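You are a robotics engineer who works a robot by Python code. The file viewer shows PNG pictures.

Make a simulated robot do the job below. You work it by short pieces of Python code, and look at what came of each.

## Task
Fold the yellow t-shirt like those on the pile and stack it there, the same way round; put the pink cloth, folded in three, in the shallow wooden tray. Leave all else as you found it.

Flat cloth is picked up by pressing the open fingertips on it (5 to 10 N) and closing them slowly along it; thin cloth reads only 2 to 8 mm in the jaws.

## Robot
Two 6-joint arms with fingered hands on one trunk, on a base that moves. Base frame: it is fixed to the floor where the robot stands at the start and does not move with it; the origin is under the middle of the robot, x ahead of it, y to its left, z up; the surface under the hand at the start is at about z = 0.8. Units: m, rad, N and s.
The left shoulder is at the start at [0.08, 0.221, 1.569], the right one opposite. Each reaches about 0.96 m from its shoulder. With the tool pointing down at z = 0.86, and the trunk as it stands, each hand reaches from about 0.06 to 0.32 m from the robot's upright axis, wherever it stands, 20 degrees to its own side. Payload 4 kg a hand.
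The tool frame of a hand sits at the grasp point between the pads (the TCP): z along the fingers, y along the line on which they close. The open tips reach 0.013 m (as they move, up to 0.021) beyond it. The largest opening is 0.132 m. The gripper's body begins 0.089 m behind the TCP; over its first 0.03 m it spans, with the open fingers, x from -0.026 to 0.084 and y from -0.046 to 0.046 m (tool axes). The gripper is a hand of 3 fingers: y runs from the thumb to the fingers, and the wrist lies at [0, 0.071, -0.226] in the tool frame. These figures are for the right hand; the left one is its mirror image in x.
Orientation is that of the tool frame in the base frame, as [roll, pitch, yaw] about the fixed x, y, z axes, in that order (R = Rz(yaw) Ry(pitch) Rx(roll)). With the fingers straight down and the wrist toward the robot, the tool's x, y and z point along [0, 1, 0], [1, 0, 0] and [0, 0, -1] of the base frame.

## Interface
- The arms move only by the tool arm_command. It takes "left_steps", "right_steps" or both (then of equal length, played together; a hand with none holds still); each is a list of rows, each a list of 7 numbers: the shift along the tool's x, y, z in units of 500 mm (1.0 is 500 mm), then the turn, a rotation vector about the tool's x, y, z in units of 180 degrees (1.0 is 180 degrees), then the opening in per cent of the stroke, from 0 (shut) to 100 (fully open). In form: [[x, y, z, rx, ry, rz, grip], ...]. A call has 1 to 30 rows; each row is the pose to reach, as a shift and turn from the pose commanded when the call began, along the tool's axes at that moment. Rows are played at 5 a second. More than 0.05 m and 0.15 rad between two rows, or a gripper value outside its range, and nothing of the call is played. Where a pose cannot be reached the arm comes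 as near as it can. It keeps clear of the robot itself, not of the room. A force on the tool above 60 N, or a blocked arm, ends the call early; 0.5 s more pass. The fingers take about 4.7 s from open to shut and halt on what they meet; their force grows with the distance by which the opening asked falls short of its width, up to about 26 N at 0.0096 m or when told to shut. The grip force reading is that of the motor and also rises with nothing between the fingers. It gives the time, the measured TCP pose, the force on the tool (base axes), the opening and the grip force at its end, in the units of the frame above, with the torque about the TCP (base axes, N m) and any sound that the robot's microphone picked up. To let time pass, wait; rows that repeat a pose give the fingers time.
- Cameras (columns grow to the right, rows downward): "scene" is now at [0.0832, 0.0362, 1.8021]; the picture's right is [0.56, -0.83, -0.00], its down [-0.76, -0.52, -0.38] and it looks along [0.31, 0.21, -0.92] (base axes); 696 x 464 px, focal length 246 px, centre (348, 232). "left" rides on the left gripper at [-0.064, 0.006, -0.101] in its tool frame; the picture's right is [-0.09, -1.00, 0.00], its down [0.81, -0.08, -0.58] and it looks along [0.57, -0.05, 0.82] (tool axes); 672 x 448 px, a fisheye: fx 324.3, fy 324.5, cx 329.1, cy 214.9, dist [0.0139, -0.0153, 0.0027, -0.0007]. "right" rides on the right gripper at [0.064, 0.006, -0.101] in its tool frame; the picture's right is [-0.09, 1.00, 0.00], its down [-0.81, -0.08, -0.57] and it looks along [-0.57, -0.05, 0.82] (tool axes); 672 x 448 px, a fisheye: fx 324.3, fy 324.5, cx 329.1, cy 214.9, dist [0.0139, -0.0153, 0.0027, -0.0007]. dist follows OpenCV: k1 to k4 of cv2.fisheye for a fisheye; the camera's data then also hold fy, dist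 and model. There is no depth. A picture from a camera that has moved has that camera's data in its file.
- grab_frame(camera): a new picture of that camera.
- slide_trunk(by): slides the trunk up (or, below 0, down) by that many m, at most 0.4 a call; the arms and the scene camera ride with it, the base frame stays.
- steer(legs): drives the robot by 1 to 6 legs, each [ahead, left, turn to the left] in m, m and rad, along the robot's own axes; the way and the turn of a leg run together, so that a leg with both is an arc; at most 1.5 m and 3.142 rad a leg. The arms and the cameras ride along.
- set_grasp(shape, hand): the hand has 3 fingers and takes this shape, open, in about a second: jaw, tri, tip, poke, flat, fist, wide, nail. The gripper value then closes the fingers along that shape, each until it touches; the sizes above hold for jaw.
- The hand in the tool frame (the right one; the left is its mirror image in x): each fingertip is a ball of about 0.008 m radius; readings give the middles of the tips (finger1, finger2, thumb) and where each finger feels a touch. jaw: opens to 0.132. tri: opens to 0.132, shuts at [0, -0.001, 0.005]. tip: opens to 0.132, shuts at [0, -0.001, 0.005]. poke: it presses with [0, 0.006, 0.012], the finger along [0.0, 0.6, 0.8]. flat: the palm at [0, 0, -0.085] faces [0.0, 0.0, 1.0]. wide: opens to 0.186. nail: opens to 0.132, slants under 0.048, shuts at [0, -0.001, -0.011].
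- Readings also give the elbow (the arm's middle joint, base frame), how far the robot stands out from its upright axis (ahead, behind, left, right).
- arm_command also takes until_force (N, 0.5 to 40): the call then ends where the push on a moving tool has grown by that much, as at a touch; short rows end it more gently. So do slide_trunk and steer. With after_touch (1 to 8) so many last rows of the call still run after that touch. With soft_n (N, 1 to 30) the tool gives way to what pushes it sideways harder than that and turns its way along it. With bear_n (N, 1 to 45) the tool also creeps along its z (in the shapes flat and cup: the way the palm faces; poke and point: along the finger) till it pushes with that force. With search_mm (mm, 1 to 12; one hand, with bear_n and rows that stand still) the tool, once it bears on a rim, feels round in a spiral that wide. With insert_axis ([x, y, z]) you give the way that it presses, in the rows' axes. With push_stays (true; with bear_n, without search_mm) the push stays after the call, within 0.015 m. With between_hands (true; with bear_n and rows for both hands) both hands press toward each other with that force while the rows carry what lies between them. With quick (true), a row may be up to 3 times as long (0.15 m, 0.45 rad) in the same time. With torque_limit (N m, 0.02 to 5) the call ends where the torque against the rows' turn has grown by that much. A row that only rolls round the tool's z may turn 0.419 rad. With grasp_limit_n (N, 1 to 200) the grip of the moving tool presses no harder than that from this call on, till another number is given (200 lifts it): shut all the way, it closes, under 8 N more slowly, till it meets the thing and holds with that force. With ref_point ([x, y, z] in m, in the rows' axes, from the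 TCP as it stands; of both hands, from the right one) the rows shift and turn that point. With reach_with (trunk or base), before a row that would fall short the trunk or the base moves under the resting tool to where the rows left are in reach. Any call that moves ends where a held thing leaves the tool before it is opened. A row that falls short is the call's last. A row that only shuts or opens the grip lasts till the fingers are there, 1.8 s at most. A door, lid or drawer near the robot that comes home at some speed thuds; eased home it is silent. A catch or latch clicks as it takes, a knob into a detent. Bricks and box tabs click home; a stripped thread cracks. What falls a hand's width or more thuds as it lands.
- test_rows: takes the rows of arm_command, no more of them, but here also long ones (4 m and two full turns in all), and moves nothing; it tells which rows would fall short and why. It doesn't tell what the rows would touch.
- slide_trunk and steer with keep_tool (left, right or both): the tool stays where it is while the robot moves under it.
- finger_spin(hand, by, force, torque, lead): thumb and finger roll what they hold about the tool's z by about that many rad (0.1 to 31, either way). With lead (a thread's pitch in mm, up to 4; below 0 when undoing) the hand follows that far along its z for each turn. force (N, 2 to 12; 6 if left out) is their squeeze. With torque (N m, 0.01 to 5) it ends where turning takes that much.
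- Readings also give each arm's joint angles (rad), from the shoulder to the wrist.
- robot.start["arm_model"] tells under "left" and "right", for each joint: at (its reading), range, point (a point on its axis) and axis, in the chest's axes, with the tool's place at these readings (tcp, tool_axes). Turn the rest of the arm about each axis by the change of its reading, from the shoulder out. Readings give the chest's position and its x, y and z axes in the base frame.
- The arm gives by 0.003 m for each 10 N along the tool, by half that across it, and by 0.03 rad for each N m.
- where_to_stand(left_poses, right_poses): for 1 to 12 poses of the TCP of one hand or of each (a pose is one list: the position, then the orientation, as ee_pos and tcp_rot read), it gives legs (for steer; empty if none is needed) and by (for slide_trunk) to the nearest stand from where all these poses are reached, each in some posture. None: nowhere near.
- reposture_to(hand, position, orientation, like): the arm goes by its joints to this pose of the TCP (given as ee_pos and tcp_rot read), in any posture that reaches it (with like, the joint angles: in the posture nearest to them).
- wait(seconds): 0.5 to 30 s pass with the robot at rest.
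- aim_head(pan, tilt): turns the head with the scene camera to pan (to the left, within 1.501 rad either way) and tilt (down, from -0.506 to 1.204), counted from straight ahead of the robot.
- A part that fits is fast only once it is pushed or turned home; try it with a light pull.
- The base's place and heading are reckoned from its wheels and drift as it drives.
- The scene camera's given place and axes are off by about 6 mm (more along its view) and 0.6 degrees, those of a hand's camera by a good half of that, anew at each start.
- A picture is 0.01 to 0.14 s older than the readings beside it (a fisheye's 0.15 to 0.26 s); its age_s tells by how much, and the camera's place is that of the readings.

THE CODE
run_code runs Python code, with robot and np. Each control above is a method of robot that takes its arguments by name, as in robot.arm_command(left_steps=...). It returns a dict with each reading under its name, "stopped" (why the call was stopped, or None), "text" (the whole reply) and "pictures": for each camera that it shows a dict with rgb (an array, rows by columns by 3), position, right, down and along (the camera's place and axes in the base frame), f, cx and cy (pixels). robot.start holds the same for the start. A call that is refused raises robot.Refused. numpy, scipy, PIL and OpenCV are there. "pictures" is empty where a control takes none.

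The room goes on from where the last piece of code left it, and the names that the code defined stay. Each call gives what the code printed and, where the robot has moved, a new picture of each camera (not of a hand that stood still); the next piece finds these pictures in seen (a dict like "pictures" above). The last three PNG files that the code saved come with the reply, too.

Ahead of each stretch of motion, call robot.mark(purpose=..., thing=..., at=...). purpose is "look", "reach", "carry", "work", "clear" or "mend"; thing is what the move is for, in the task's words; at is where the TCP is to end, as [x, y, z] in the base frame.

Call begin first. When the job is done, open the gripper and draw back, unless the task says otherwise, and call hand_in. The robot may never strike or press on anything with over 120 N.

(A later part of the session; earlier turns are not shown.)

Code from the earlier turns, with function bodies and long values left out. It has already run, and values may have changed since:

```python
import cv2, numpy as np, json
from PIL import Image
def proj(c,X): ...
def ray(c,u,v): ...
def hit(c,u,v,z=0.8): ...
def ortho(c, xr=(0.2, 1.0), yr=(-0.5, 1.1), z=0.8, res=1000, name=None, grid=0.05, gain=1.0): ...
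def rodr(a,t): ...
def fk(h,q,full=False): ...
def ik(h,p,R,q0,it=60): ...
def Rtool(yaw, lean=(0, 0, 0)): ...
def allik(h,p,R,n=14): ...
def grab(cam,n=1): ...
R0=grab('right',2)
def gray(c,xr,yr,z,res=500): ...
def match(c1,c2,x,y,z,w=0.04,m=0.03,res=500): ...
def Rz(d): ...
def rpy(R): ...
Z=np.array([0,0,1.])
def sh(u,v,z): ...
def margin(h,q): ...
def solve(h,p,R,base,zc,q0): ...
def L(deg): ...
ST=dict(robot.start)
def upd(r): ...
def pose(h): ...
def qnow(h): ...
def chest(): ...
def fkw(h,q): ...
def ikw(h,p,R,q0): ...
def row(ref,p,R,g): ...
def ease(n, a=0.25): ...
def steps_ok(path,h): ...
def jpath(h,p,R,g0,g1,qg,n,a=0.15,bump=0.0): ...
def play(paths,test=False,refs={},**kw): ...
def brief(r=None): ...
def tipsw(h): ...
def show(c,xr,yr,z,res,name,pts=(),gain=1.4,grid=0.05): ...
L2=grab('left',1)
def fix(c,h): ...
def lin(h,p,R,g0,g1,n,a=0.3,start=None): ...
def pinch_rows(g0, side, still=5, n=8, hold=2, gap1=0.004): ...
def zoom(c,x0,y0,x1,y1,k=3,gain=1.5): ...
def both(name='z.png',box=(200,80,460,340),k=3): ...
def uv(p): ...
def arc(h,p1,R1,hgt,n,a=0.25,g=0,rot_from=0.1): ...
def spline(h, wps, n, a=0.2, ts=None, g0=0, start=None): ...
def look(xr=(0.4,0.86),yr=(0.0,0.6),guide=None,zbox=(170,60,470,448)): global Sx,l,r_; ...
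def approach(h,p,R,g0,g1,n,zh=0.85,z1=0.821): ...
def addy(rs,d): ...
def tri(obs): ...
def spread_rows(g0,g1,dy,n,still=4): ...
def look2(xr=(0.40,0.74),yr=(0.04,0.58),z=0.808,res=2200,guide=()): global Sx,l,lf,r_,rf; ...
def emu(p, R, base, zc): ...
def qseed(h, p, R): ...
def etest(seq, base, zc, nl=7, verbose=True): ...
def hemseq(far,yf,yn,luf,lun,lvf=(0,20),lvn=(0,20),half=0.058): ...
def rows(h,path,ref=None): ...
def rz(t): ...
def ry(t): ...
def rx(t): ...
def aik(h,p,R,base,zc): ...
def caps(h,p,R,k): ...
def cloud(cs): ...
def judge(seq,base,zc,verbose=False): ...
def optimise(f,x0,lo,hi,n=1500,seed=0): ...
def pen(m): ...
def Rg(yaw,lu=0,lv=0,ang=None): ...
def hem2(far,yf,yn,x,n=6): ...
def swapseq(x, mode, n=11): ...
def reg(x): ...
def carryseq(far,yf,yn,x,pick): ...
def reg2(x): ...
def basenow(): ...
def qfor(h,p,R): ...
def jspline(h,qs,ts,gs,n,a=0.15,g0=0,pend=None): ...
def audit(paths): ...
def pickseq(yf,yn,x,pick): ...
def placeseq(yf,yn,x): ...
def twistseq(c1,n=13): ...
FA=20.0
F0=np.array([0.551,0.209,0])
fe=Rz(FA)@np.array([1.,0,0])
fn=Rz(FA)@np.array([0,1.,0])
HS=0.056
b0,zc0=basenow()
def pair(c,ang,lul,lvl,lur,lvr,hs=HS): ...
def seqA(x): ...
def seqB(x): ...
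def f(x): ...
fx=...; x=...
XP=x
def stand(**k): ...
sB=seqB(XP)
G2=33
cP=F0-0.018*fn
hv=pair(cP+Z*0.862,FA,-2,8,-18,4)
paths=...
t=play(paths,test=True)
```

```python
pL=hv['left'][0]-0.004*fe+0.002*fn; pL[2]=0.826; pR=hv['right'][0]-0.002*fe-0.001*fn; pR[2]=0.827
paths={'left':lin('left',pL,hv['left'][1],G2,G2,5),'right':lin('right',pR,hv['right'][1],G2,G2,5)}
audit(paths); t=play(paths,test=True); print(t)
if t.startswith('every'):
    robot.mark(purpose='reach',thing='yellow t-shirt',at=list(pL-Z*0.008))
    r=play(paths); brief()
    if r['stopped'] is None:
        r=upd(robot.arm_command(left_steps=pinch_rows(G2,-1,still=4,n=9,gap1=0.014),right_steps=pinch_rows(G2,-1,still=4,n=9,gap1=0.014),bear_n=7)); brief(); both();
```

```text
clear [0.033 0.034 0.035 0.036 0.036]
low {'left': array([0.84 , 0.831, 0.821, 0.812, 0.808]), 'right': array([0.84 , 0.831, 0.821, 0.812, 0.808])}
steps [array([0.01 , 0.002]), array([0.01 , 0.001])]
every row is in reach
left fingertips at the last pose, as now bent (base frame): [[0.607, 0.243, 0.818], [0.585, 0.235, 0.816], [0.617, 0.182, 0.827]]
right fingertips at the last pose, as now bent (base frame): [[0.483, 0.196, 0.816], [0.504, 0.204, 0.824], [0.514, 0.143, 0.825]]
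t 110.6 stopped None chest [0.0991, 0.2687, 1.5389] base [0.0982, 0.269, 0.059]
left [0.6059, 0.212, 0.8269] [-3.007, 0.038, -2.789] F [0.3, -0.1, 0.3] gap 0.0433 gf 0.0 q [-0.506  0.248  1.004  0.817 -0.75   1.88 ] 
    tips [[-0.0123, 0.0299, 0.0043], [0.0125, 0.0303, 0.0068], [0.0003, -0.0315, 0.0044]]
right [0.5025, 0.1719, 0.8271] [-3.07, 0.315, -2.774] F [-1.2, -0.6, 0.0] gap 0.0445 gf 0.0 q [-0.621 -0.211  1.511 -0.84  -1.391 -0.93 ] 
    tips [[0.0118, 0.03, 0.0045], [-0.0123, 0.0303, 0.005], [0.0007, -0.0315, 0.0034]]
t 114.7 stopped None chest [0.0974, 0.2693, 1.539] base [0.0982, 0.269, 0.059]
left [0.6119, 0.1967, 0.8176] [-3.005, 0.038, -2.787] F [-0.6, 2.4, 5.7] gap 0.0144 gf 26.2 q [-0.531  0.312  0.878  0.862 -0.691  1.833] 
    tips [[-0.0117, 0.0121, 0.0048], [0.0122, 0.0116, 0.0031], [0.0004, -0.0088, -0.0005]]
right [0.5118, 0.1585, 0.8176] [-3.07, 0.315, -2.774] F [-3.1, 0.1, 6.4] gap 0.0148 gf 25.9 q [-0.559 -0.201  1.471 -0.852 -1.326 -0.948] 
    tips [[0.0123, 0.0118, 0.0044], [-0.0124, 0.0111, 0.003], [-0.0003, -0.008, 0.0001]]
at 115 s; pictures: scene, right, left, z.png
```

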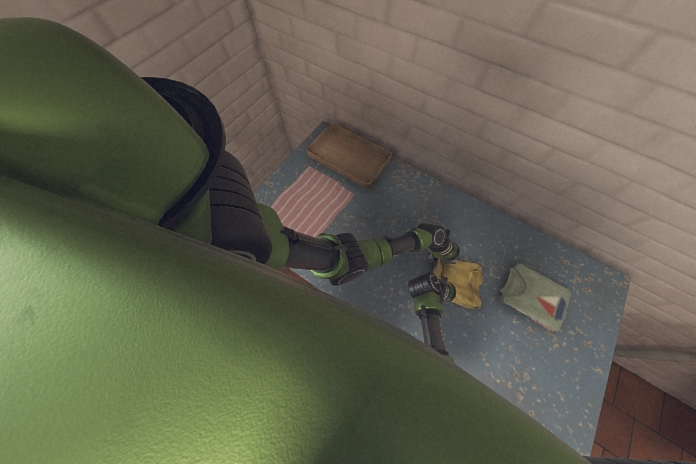

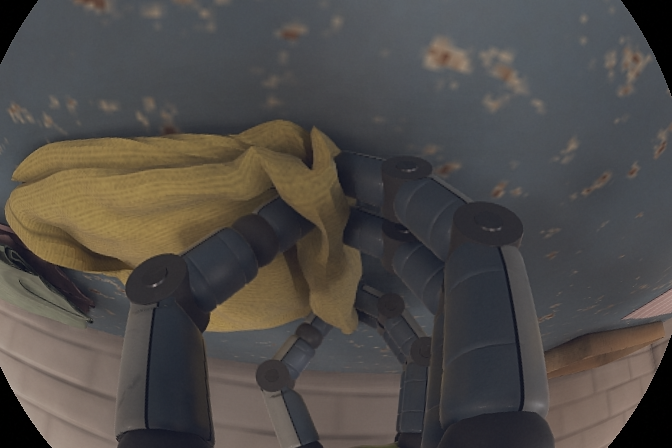

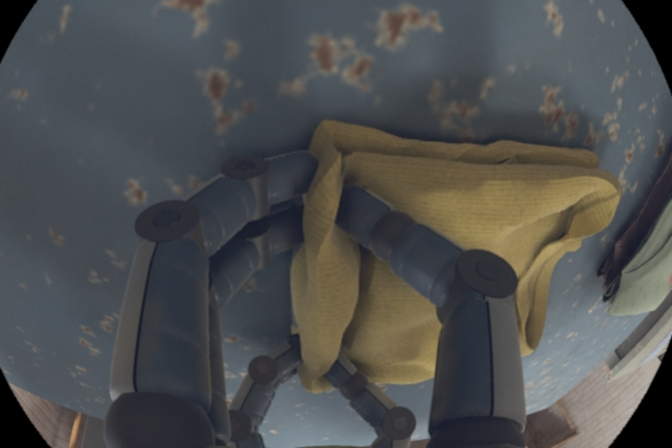

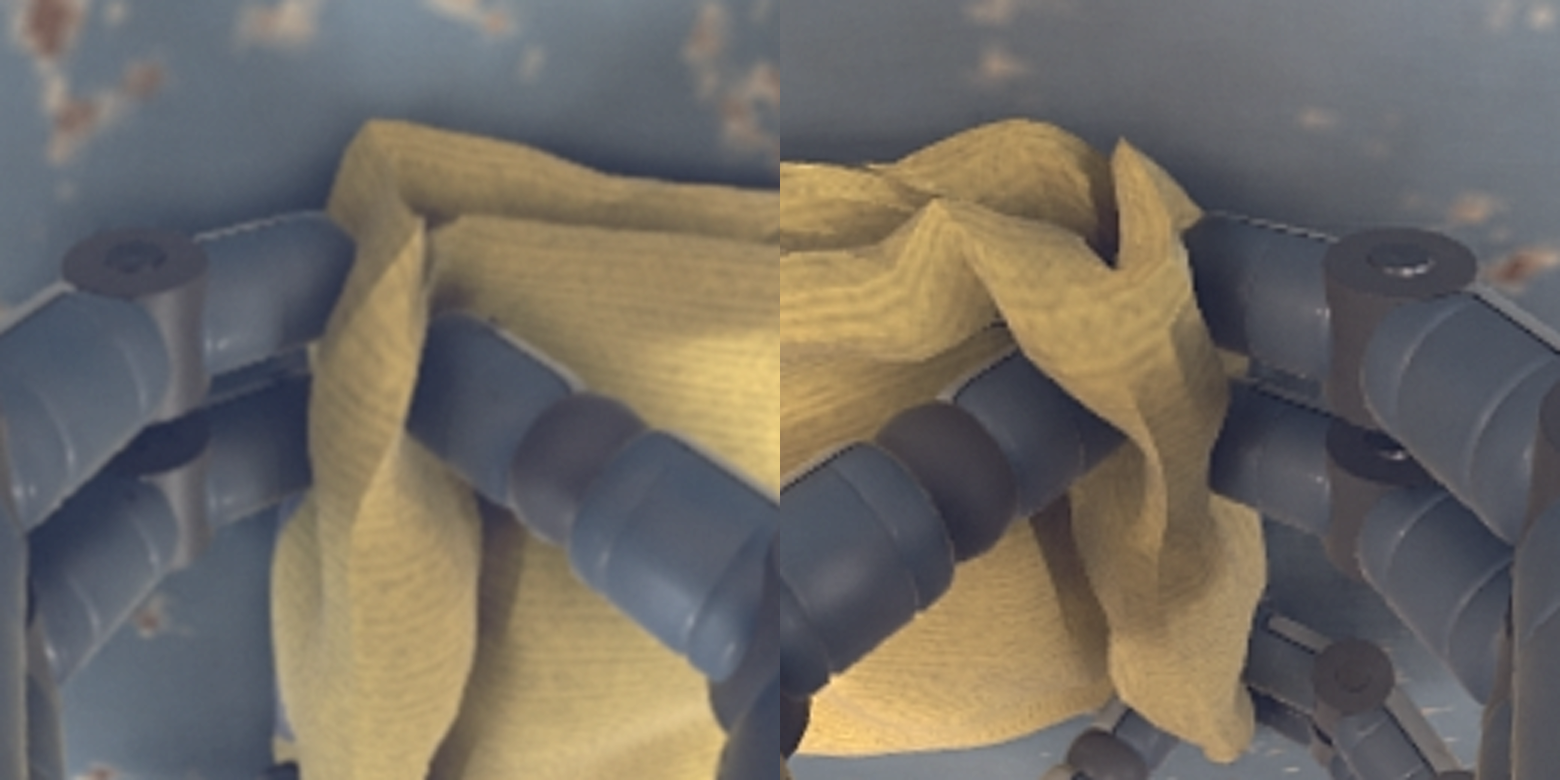

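```python
pl,Rl=pose('left'); pr,Rr=pose('right'); cG=(pl+pr)/2; HS=np.linalg.norm((pl-pr)[:2])/2+0.001; print(cG,HS,np.degrees(np.arctan2(*(pl-pr)[1::-1])))
def pair(c,ang,lul,lvl,lur,lvr):
    e=Rz(ang)@np.array([1.,0,0])
    return {'left':(c+HS*e,Rg(ang+90,lul,lvl,ang)),'right':(c-HS*e,Rg(ang+90,lur,lvr,ang))}
def hold(x): return pair(np.array([x[0],x[1],1.075]),x[6],x[2],x[4],x[3],x[5])
def f(x):
    b1=x[7:10]; c=sum(pen(judge([hold(x)],np.array(b0)+(b1-np.array(b0))*s,zc0)) for s in (0,.33,.66,1))
    return c+pen(judge(seqB(x),b1,zc0))+3e-4*((x[2]+2)**2+(x[3]+18)**2+(x[12]+2)**2+(x[13]+18)**2)+2e-4*((x[14]+20)**2+(x[15]+20)**2+(x[4]-x[5])**2/3+(x[10]-x[11])**2/3+(x[4]-x[10])**2/3+(x[5]-x[11])**2/3)+3e-4*(x[6]-14)**2+20*((x[0]-0.63)**2+(x[1]-0.03)**2)
x0=XP.copy(); x0[0:2]=[0.62,0.04]; x0[6]=15
x,fx=optimise(f,x0,[.56,0.0,-25,-45,-35,-35,4,.12,-.07,-24,-35,-35,-25,-45,-35,-35],[.68,.1,15,0,35,35,30,.215,.1,5,35,35,15,0,15,15],2500)
XQ=x; print(round(fx,2),x.round(2).tolist())
for s in (0,.5,1): judge([hold(x)],np.array(b0)+(x[7:10]-np.array(b0))*s,zc0,True)
judge(seqB(x),x[7:10],zc0,True);
print(etest([hold(x)]+seqB(x),tuple(x[7:10]),zc0,nl=3,verbose=False))
```

```text
[0.562 0.178 0.818] 0.05457063094644302 20.88777368616143
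0.09 [0.62, 0.02, -0.56, -24.57, 2.02, -17.03, 15.85, 0.22, -0.04, -24.0, 3.23, -18.87, -4.64, -21.09, -17.8, -19.49]
clr 0.059 ('l', [-0.73, 0.73, 0.99, 0.44, -1.12, 2.45], np.float64(0.054)) ('r', [0.3, -0.16, 2.23, -0.2, -1.55, -1.92], np.float64(0.336))
clr 0.059 ('l', [-0.33, 0.2, 1.84, 0.49, -1.47, 2.45], np.float64(0.225)) ('r', [-0.52, -0.15, 2.22, -0.45, -1.72, -1.45], np.float64(0.333))
clr 0.024 ('l', [0.32, -0.21, 2.29, 0.68, -1.71, 2.17], np.float64(0.355)) ('r', [-1.16, 0.05, 2.0, -0.57, -1.88, -1.12], np.float64(0.27))
clr 0.024 ('l', [0.18, 0.08, 1.98, 0.72, -1.73, 2.12], np.float64(0.265)) ('r', [-0.96, 0.16, 1.87, -0.53, -1.86, -1.08], np.float64(0.234))
clr 0.026 ('l', [-0.15, 0.17, 1.55, 0.44, -1.36, 2.17], np.float64(0.156)) ('r', [-0.7, 0.02, 1.7, -0.45, -1.5, -1.17], np.float64(0.191))
clr 0.029 ('l', [-0.37, 0.5, 0.79, 0.25, -0.97, 2.28], np.float64(0.03)) ('r', [-0.45, 0.04, 1.41, -0.4, -1.17, -1.31], np.float64(0.127))
clr 0.036 ('l', [-0.37, 0.52, 0.74, 0.47, -0.8, 2.15], np.float64(0.025)) ('r', [-0.44, 0.04, 1.39, -0.62, -1.15, -1.28], np.float64(0.121))
every row is in reach
at 115 s; pictures: scene
```

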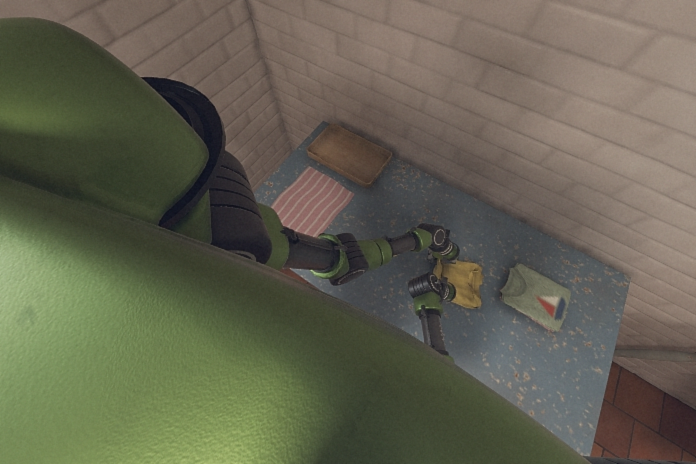

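```python
x=XQ; hp=hold(x)
def pw(c,ang,a,b,c_,d,g=0):
    q=pair(c,ang,a,b,c_,d); return {h:q[h]+(g,) for h in q}
def pairpath(W,n,ts=None,a=0.2,g0=0): return {h:spline(h,[w[h] for w in W],n,a=a,ts=ts,g0=g0) for h in ('left','right')}
W=[pw(cG-0.014*fn+Z*0.06,20.5,-2,7,-19,1),pw(cG-0.065*fn+Z*0.15,19,-1,5,-21,-7),pw(np.array([x[0],x[1]+0.005,1.075]),x[6],x[2],x[4],x[3],x[5])]
paths=pairpath(W,18,ts=[0.24,0.58,1]); audit(paths); t=play(paths,test=True); print(t)
if t.startswith('every'):
    robot.mark(purpose='carry',thing='yellow t-shirt',at=list(paths['left'][-1][0]))
    r=play(paths); brief()
    Sx=grab('scene',4); Image.fromarray(zoom(Sx,400,170,620,370,5)).save('o1.png')
```

```text
clear [0.036 0.037 0.04  0.042 0.042 0.043 0.044 0.046 0.049 0.051 0.052 0.053 0.055 0.056 0.057 0.058 0.059 0.059]
low {'left': array([0.805, 0.813, 0.825, 0.841, 0.859, 0.877, 0.895, 0.914, 0.932, 0.951, 0.969, 0.987, 1.005, 1.023, 1.04 , 1.052, 1.059, 1.062]), 'right': array([0.803, 0.81 , 0.822, 0.839, 0.856, 0.874, 0.892, 0.911, 0.929, 0.947, 0.965, 0.983, 1.   , 1.018, 1.034, 1.046, 1.053, 1.056])}
steps [array([0.025, 0.013]), array([0.024, 0.033])]
every row is in reach
left fingertips at the last pose, as now bent (base frame): [[0.68, 0.051, 1.068], [0.657, 0.044, 1.069], [0.674, 0.028, 1.073]]
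right fingertips at the last pose, as now bent (base frame): [[0.555, 0.018, 1.068], [0.577, 0.021, 1.078], [0.57, 0.0, 1.071]]
t 119.6 stopped None chest [0.1, 0.2673, 1.5389] base [0.0982, 0.269, 0.059]
left [0.6715, 0.0366, 1.072] [-3.103, 0.012, -2.865] F [-0.4, 0.2, 0.5] gap 0.0137 gf 25.4 q [-0.73   0.698  1.044  0.438 -1.138  2.45 ] 
    tips [[-0.0122, 0.0108, 0.0042], [0.0122, 0.0117, 0.0033], [0.0004, -0.0088, -0.0005]]
right [0.5683, 0.0072, 1.0729] [2.818, 0.406, -2.998] F [-2.2, -0.2, -0.7] gap 0.014 gf 25.7 q [ 0.278 -0.176  2.239 -0.215 -1.557 -1.908] 
    tips [[0.0123, 0.0118, 0.0044], [-0.0124, 0.0111, 0.003], [-0.0003, -0.008, 0.0001]]
at 120 s; pictures: scene, right, left, o1.png
```

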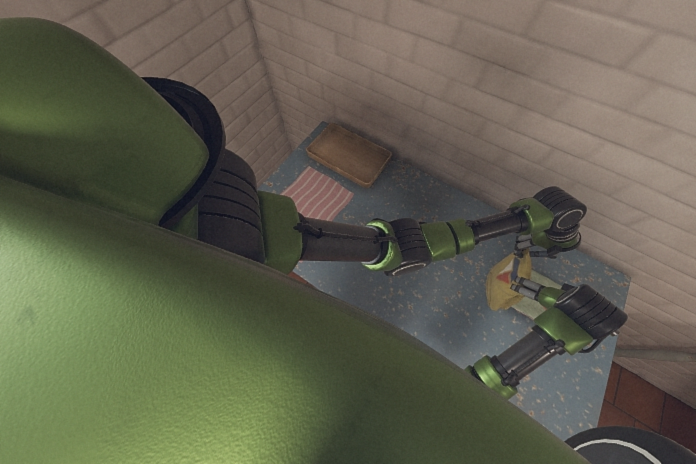

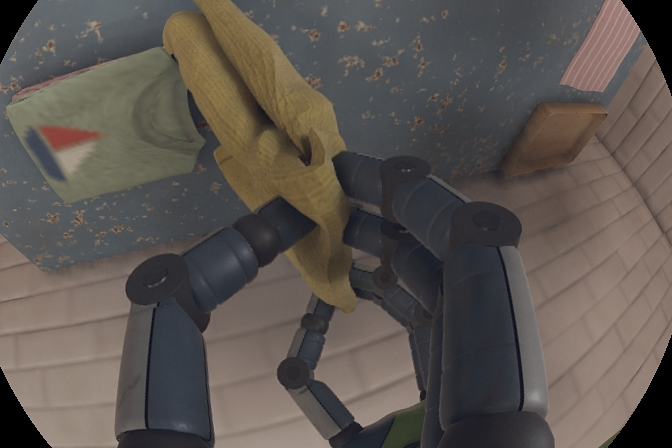

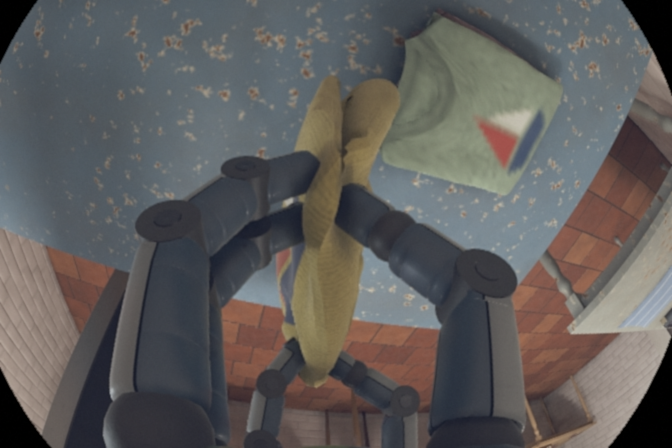

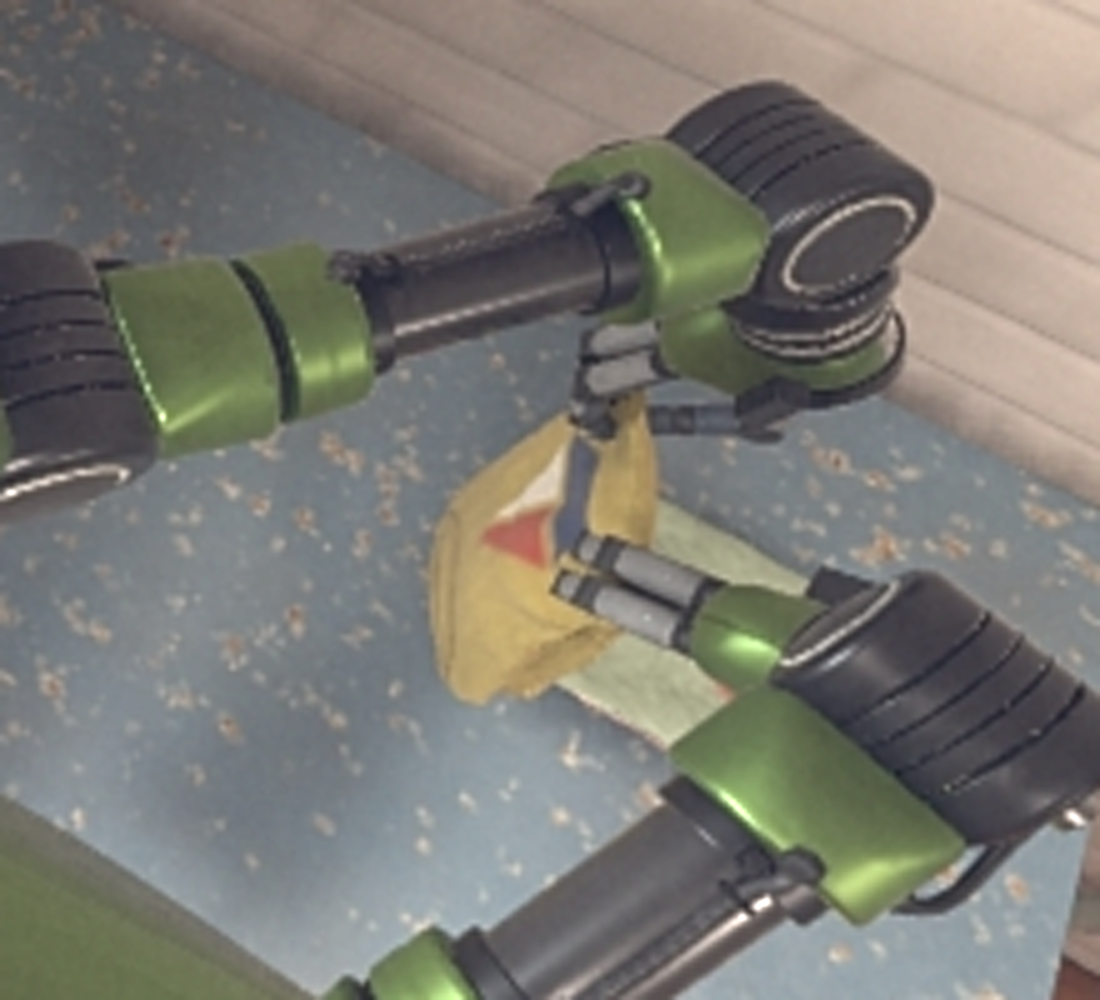

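```python
robot.mark(purpose='carry',thing='yellow t-shirt',at=list(pose('left')[0]))
r=upd(robot.steer(legs=[[0.1645,-0.288,-0.461]],keep_tool='both')); brief()
l=grab('left',2); r_=grab('right',2); Sx=grab('scene',4); lf,rf=fix(l,'left'),fix(r_,'right')
ims=[show(c,(0.56,0.86),(-0.34,0.06),0.83,1900,None,grid=0.02) for c in (lf,rf)]
Image.fromarray(np.hstack(ims)).save('o2.png'); show(Sx,(0.5,0.9),(-0.36,0.16),0.83,2200,'o1.png',grid=0.02);
```

```text
t 127.4 stopped None chest [0.2082, -0.0409, 1.5389] base [0.2074, -0.0445, -0.406]
left [0.67, 0.0309, 1.0728] [-3.103, 0.012, -2.874] F [0.0, 0.2, -0.1] gap 0.0137 gf 25.5 q [ 0.332 -0.208  2.283  0.688 -1.719  2.147] 
    tips [[-0.0122, 0.0108, 0.0042], [0.0122, 0.0117, 0.0033], [0.0004, -0.0088, -0.0005]]
right [0.5661, 0.0037, 1.073] [2.824, 0.402, -3.008] F [-1.8, 0.0, -0.2] gap 0.014 gf 25.9 q [-1.164  0.072  1.976 -0.572 -1.895 -1.103] 
    tips [[0.0123, 0.0118, 0.0044], [-0.0124, 0.0111, 0.003], [-0.0003, -0.008, 0.0001]]
at 128 s; pictures: scene, right, left, o2.png, o1.png
```

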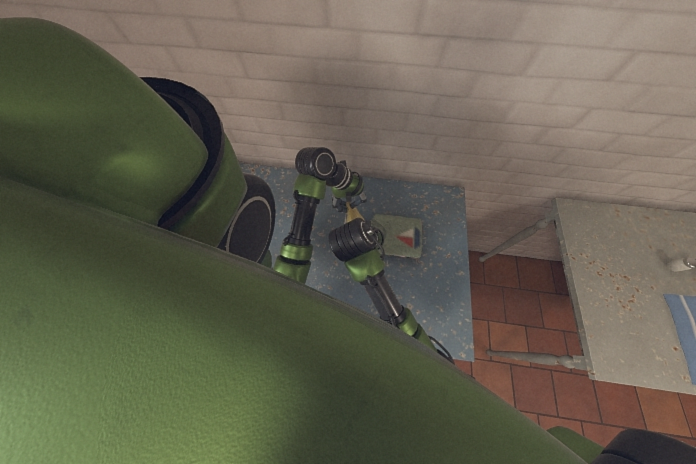

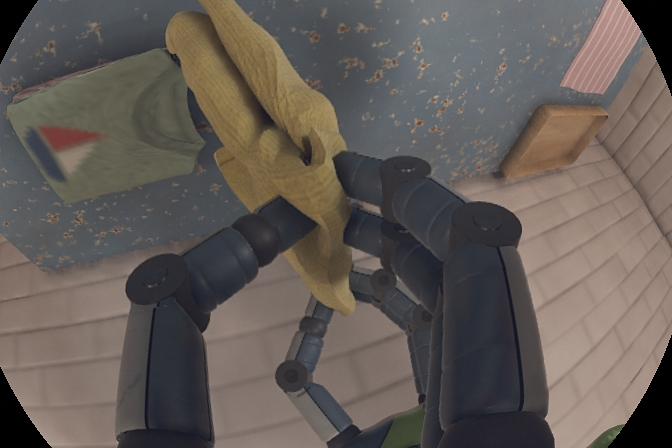

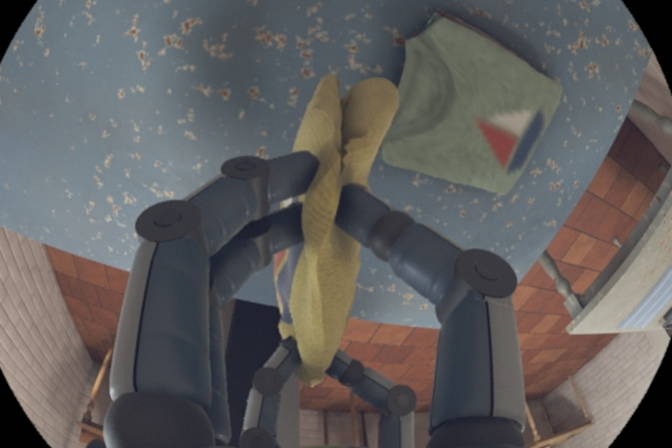

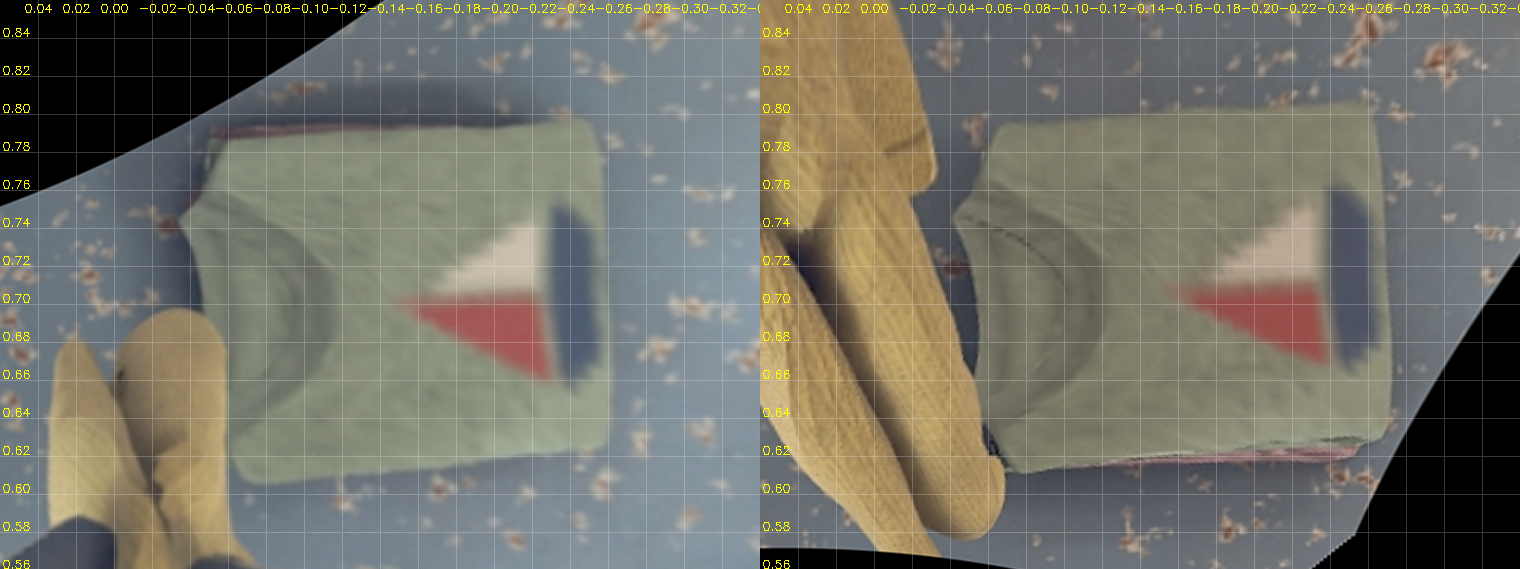

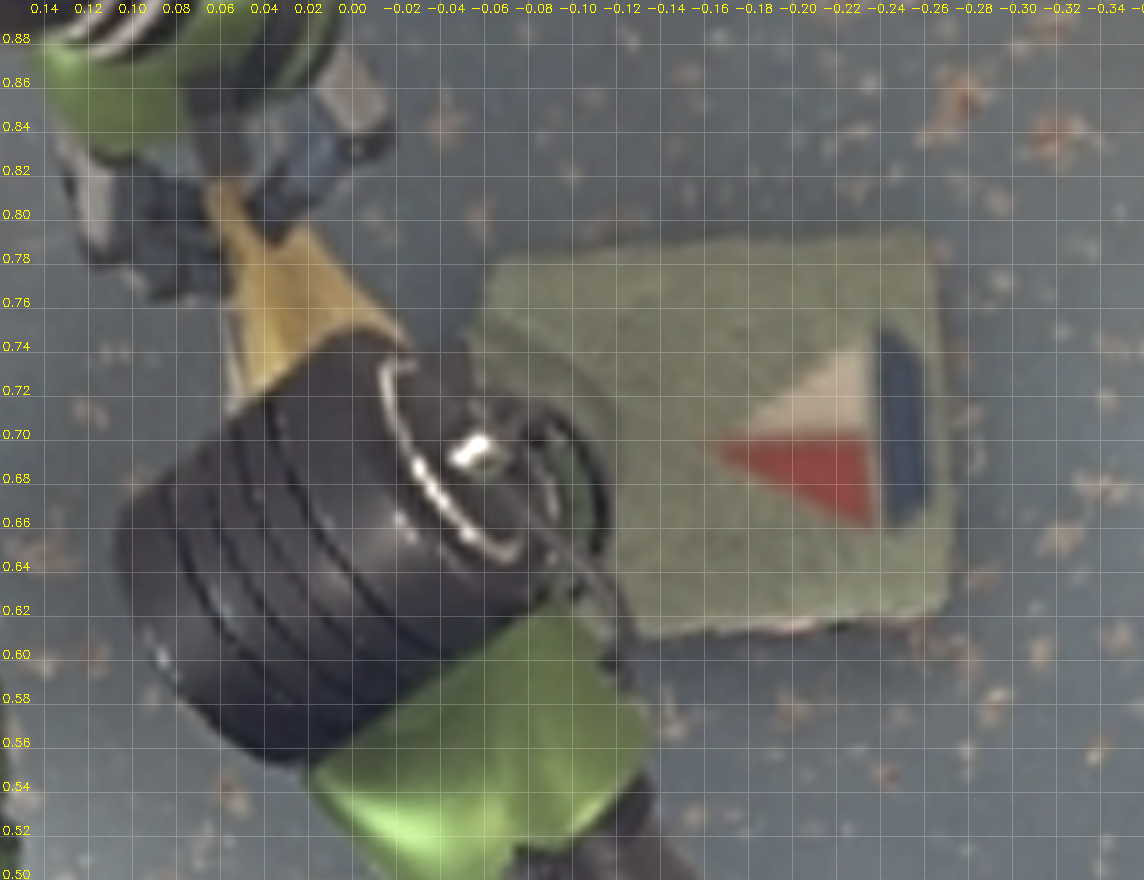

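```python
pl,Rl=pose('left'); pr,Rr=pose('right'); cH=(pl+pr)/2; aH=np.degrees(np.arctan2(*(pl-pr)[1::-1])); eH=Rz(aH)@np.array([1.,0,0]); nH=Rz(aH)@np.array([0,1.,0])
print(cH,aH,lf['position'],rf['position'])
def rel(p): d=p-cH; return np.array([d@eH,d@nH,d[2]])
for nm,c,u,v in (('far hem',lf,376,79),('far hem -y',lf,399,98),('far chest',lf,332,75),('near hem',rf,188,12),('near hem -y',rf,166,35),('near chest',rf,205,0)):
    print(nm,[rel(hit(c,u,v,z)).round(3).tolist() for z in (0.88,0.91)])
print('sail tip',tri([(lf,476,119),(rf,108,136)]),'pile corners',tri([(lf,560,84),(rf,68,202)]),tri([(lf,508,193),(rf,7,107)]),tri([(lf,405,41),(rf,206,142)]))
Image.fromarray(np.hstack([zoom(l,250,40,450,280,3.6),zoom(r_,140,0,380,240,3.6)])).save('z.png')
```

```text
[0.618 0.017 1.073] 14.670249476792339 [0.731 0.059 1.174] [ 0.473 -0.033  1.139]
far hem [[0.07, -0.047, -0.193], [0.075, -0.041, -0.163]]
far hem -y [[0.055, -0.072, -0.193], [0.062, -0.063, -0.163]]
far chest [[0.069, -0.007, -0.193], [0.075, -0.005, -0.163]]
near hem [[-0.071, -0.044, -0.193], [-0.08, -0.04, -0.163]]
near hem -y [[-0.059, -0.067, -0.193], [-0.07, -0.06, -0.163]]
near chest [[-0.075, -0.029, -0.193], [-0.084, -0.027, -0.163]]
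sail tip (array([ 0.7  , -0.151,  0.838]), [[1.7, 0.6], [1.4, -1.2]]) pile corners (array([ 0.8  , -0.252,  0.829]), [[3.6, 1.7], [2.4, -2.8]]) (array([ 0.63 , -0.265,  0.829]), [[1.2, 0.6], [1.2, -1.3]]) (array([ 0.744, -0.037,  0.83 ]), [[2.7, 0.5], [2.0, -1.2]])
at 128 s; pictures: z.png
```

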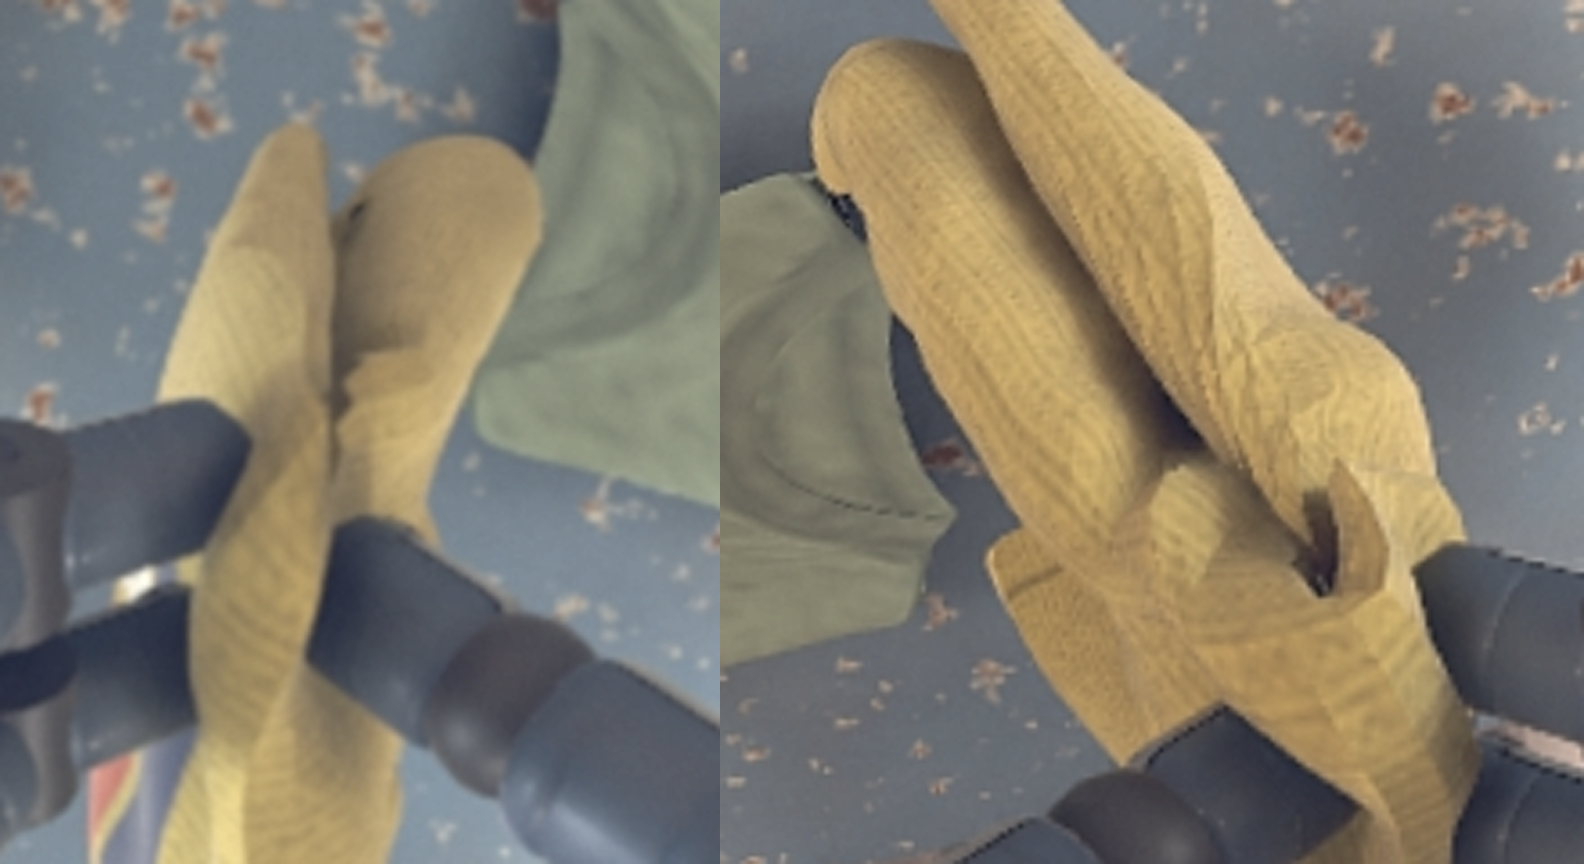

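```python
PA=3.8
def pc(y,z): return np.array([0.698+(-0.045-y)*0.066,y,z])
W=[pw(pc(0.002,1.052)+[-0.004,0,0],PA+1,-3,5,-24,-19),pw(pc(-0.018,1.018),PA,-3,3,-24,-19),pw(pc(-0.065,0.998),PA,-3,-1,-23,-19),pw(pc(-0.12,0.966),PA,-4,-6,-22,-19),pw(pc(-0.175,0.923),PA,-4,-12,-22,-19),pw(pc(-0.215,0.89),PA,-5,-17,-21,-19)]
paths=pairpath(W,30,ts=[0.25,0.37,0.52,0.68,0.85,1],a=0.12); audit(paths); t=play(paths,test=True); print(t)
def lookpile():
    global l,r_,Sx,lf,rf
    l=grab('left',2); r_=grab('right',2); Sx=grab('scene',4); lf,rf=fix(l,'left'),fix(r_,'right')
    G=[[0.785,-0.06],[0.61,-0.07],[0.80,-0.255],[0.628,-0.265],[0.744,-0.04],[0.64,-0.05]]
    Image.fromarray(np.hstack([show(c,(0.56,0.86),(-0.32,0.04),0.845,2100,None,G,grid=0.02) for c in (lf,rf)])).save('o2.png'); show(Sx,(0.56,0.86),(-0.34,0.06),0.845,2600,'o1.png',G,grid=0.02)
if t.startswith('every'):
    robot.mark(purpose='carry',thing='yellow t-shirt',at=list(paths['left'][-1][0]))
    r=play(paths); brief(); lookpile()
```

```text
clear [0.016 0.016 0.014 0.013 0.011 0.009 0.007 0.006 0.004 0.002 0.001 0.002 0.003 0.006 0.008 0.01  0.012 0.013 0.015 0.016 0.016 0.016 0.017 0.018 0.017 0.017 0.016 0.016
 0.016 0.016]
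low {'left': array([1.059, 1.059, 1.059, 1.058, 1.057, 1.054, 1.049, 1.041, 1.032, 1.02 , 1.009, 1.001, 0.995, 0.991, 0.987, 0.982, 0.975, 0.967, 0.958, 0.949, 0.939, 0.929, 0.919,
       0.91 , 0.901, 0.892, 0.884, 0.878, 0.875, 0.874]), 'right': array([1.054, 1.054, 1.053, 1.053, 1.051, 1.048, 1.043, 1.036, 1.026, 1.015, 1.004, 0.995, 0.989, 0.985, 0.981, 0.976, 0.97 , 0.962, 0.954, 0.944, 0.935, 0.925, 0.915,
       0.906, 0.897, 0.889, 0.881, 0.875, 0.872, 0.871])}
steps [array([0.016, 0.029]), array([0.016, 0.028])]
every row is in reach
left fingertips at the last pose, as now bent (base frame): [[0.775, -0.201, 0.89], [0.751, -0.202, 0.888], [0.764, -0.222, 0.887]]
right fingertips at the last pose, as now bent (base frame): [[0.644, -0.208, 0.886], [0.666, -0.209, 0.894], [0.655, -0.228, 0.887]]
t 135.1 stopped None chest [0.2095, -0.043, 1.5389] base [0.2074, -0.0444, -0.406]
left [0.7635, -0.2129, 0.89] [2.845, 0.089, -3.102] F [0.3, 0.1, 0.5] gap 0.0129 gf 25.7 q [-0.326  0.361  1.101  0.248 -1.126  2.262] 
    tips [[-0.0121, 0.0118, 0.0041], [0.0122, 0.0117, 0.0033], [0.0003, -0.008, -0.0002]]
right [0.6543, -0.2205, 0.8894] [2.787, 0.342, 3.086] F [-1.7, 0.9, -0.3] gap 0.014 gf 25.8 q [-0.539  0.016  1.515 -0.419 -1.279 -1.257] 
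    tips [[0.0123, 0.0118, 0.0044], [-0.0124, 0.0111, 0.003], [-0.0003, -0.008, 0.0001]]
at 135 s; pictures: scene, right, left, o2.png, o1.png
```

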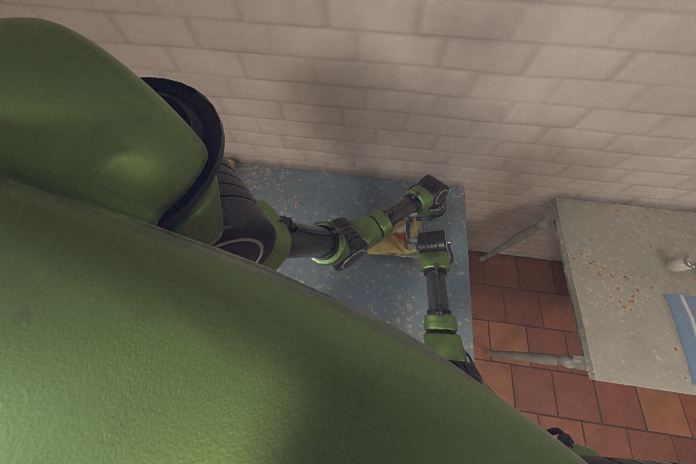

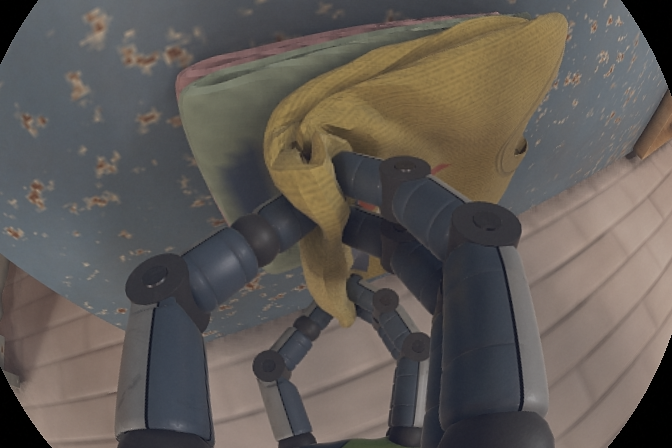

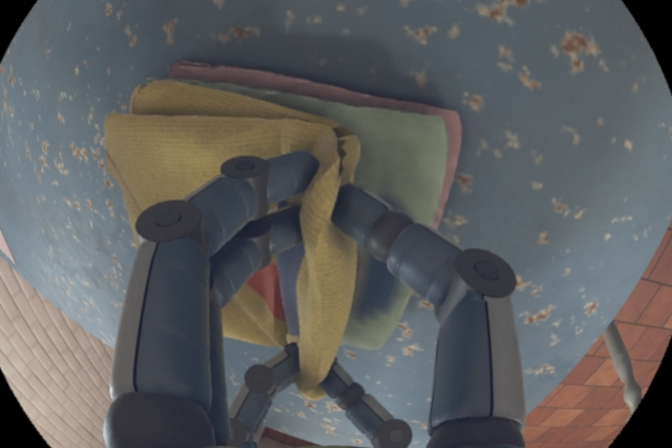

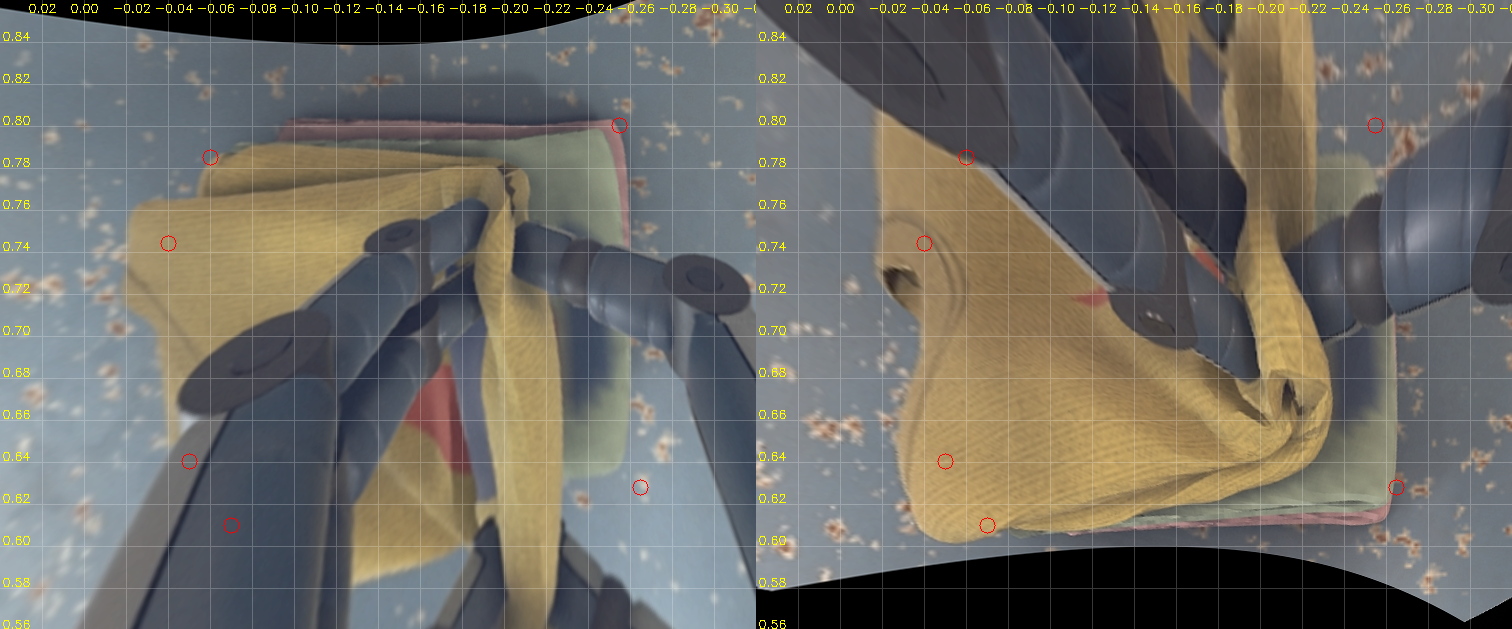

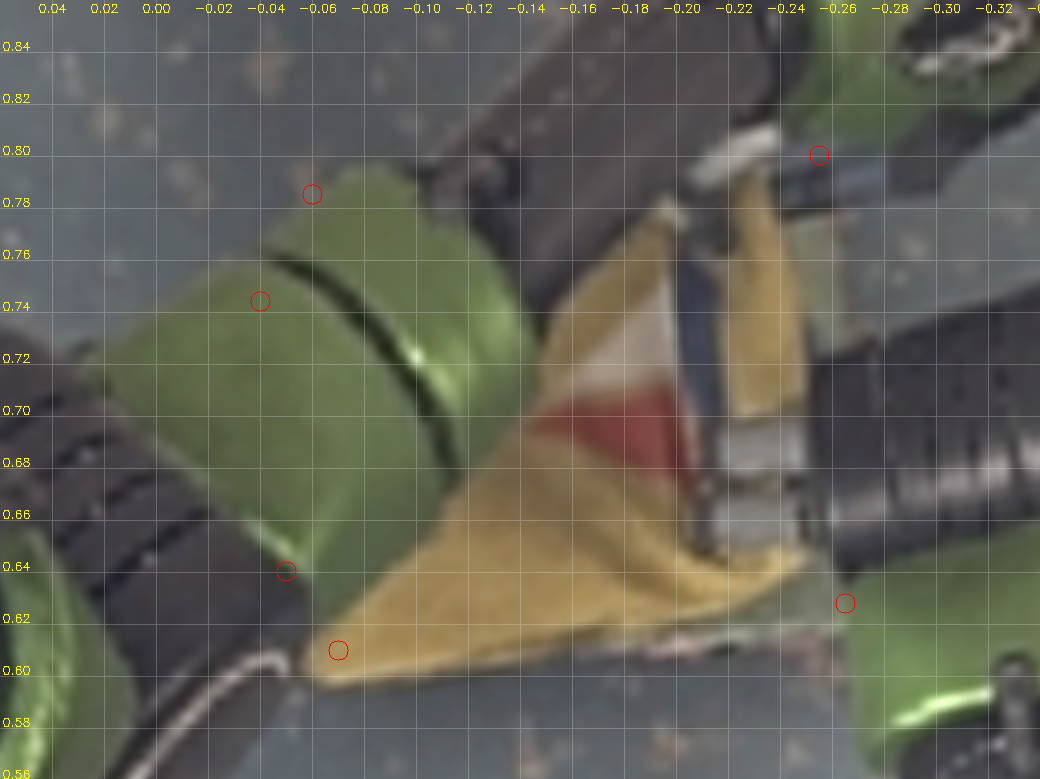

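```python
l=grab('left',4); r_=grab('right',4); lf,rf=fix(l,'left'),fix(r_,'right')
Image.fromarray(zoom(r_,330,0,600,230,5,1.6)).save('z.png'); Image.fromarray(zoom(l,80,40,300,260,5,1.6)).save('o1.png')
print(lf['position'],rf['position'])
```

```text
[ 0.822 -0.232  0.994] [ 0.56  -0.242  0.96 ]
at 135 s; pictures: z.png, o1.png
```

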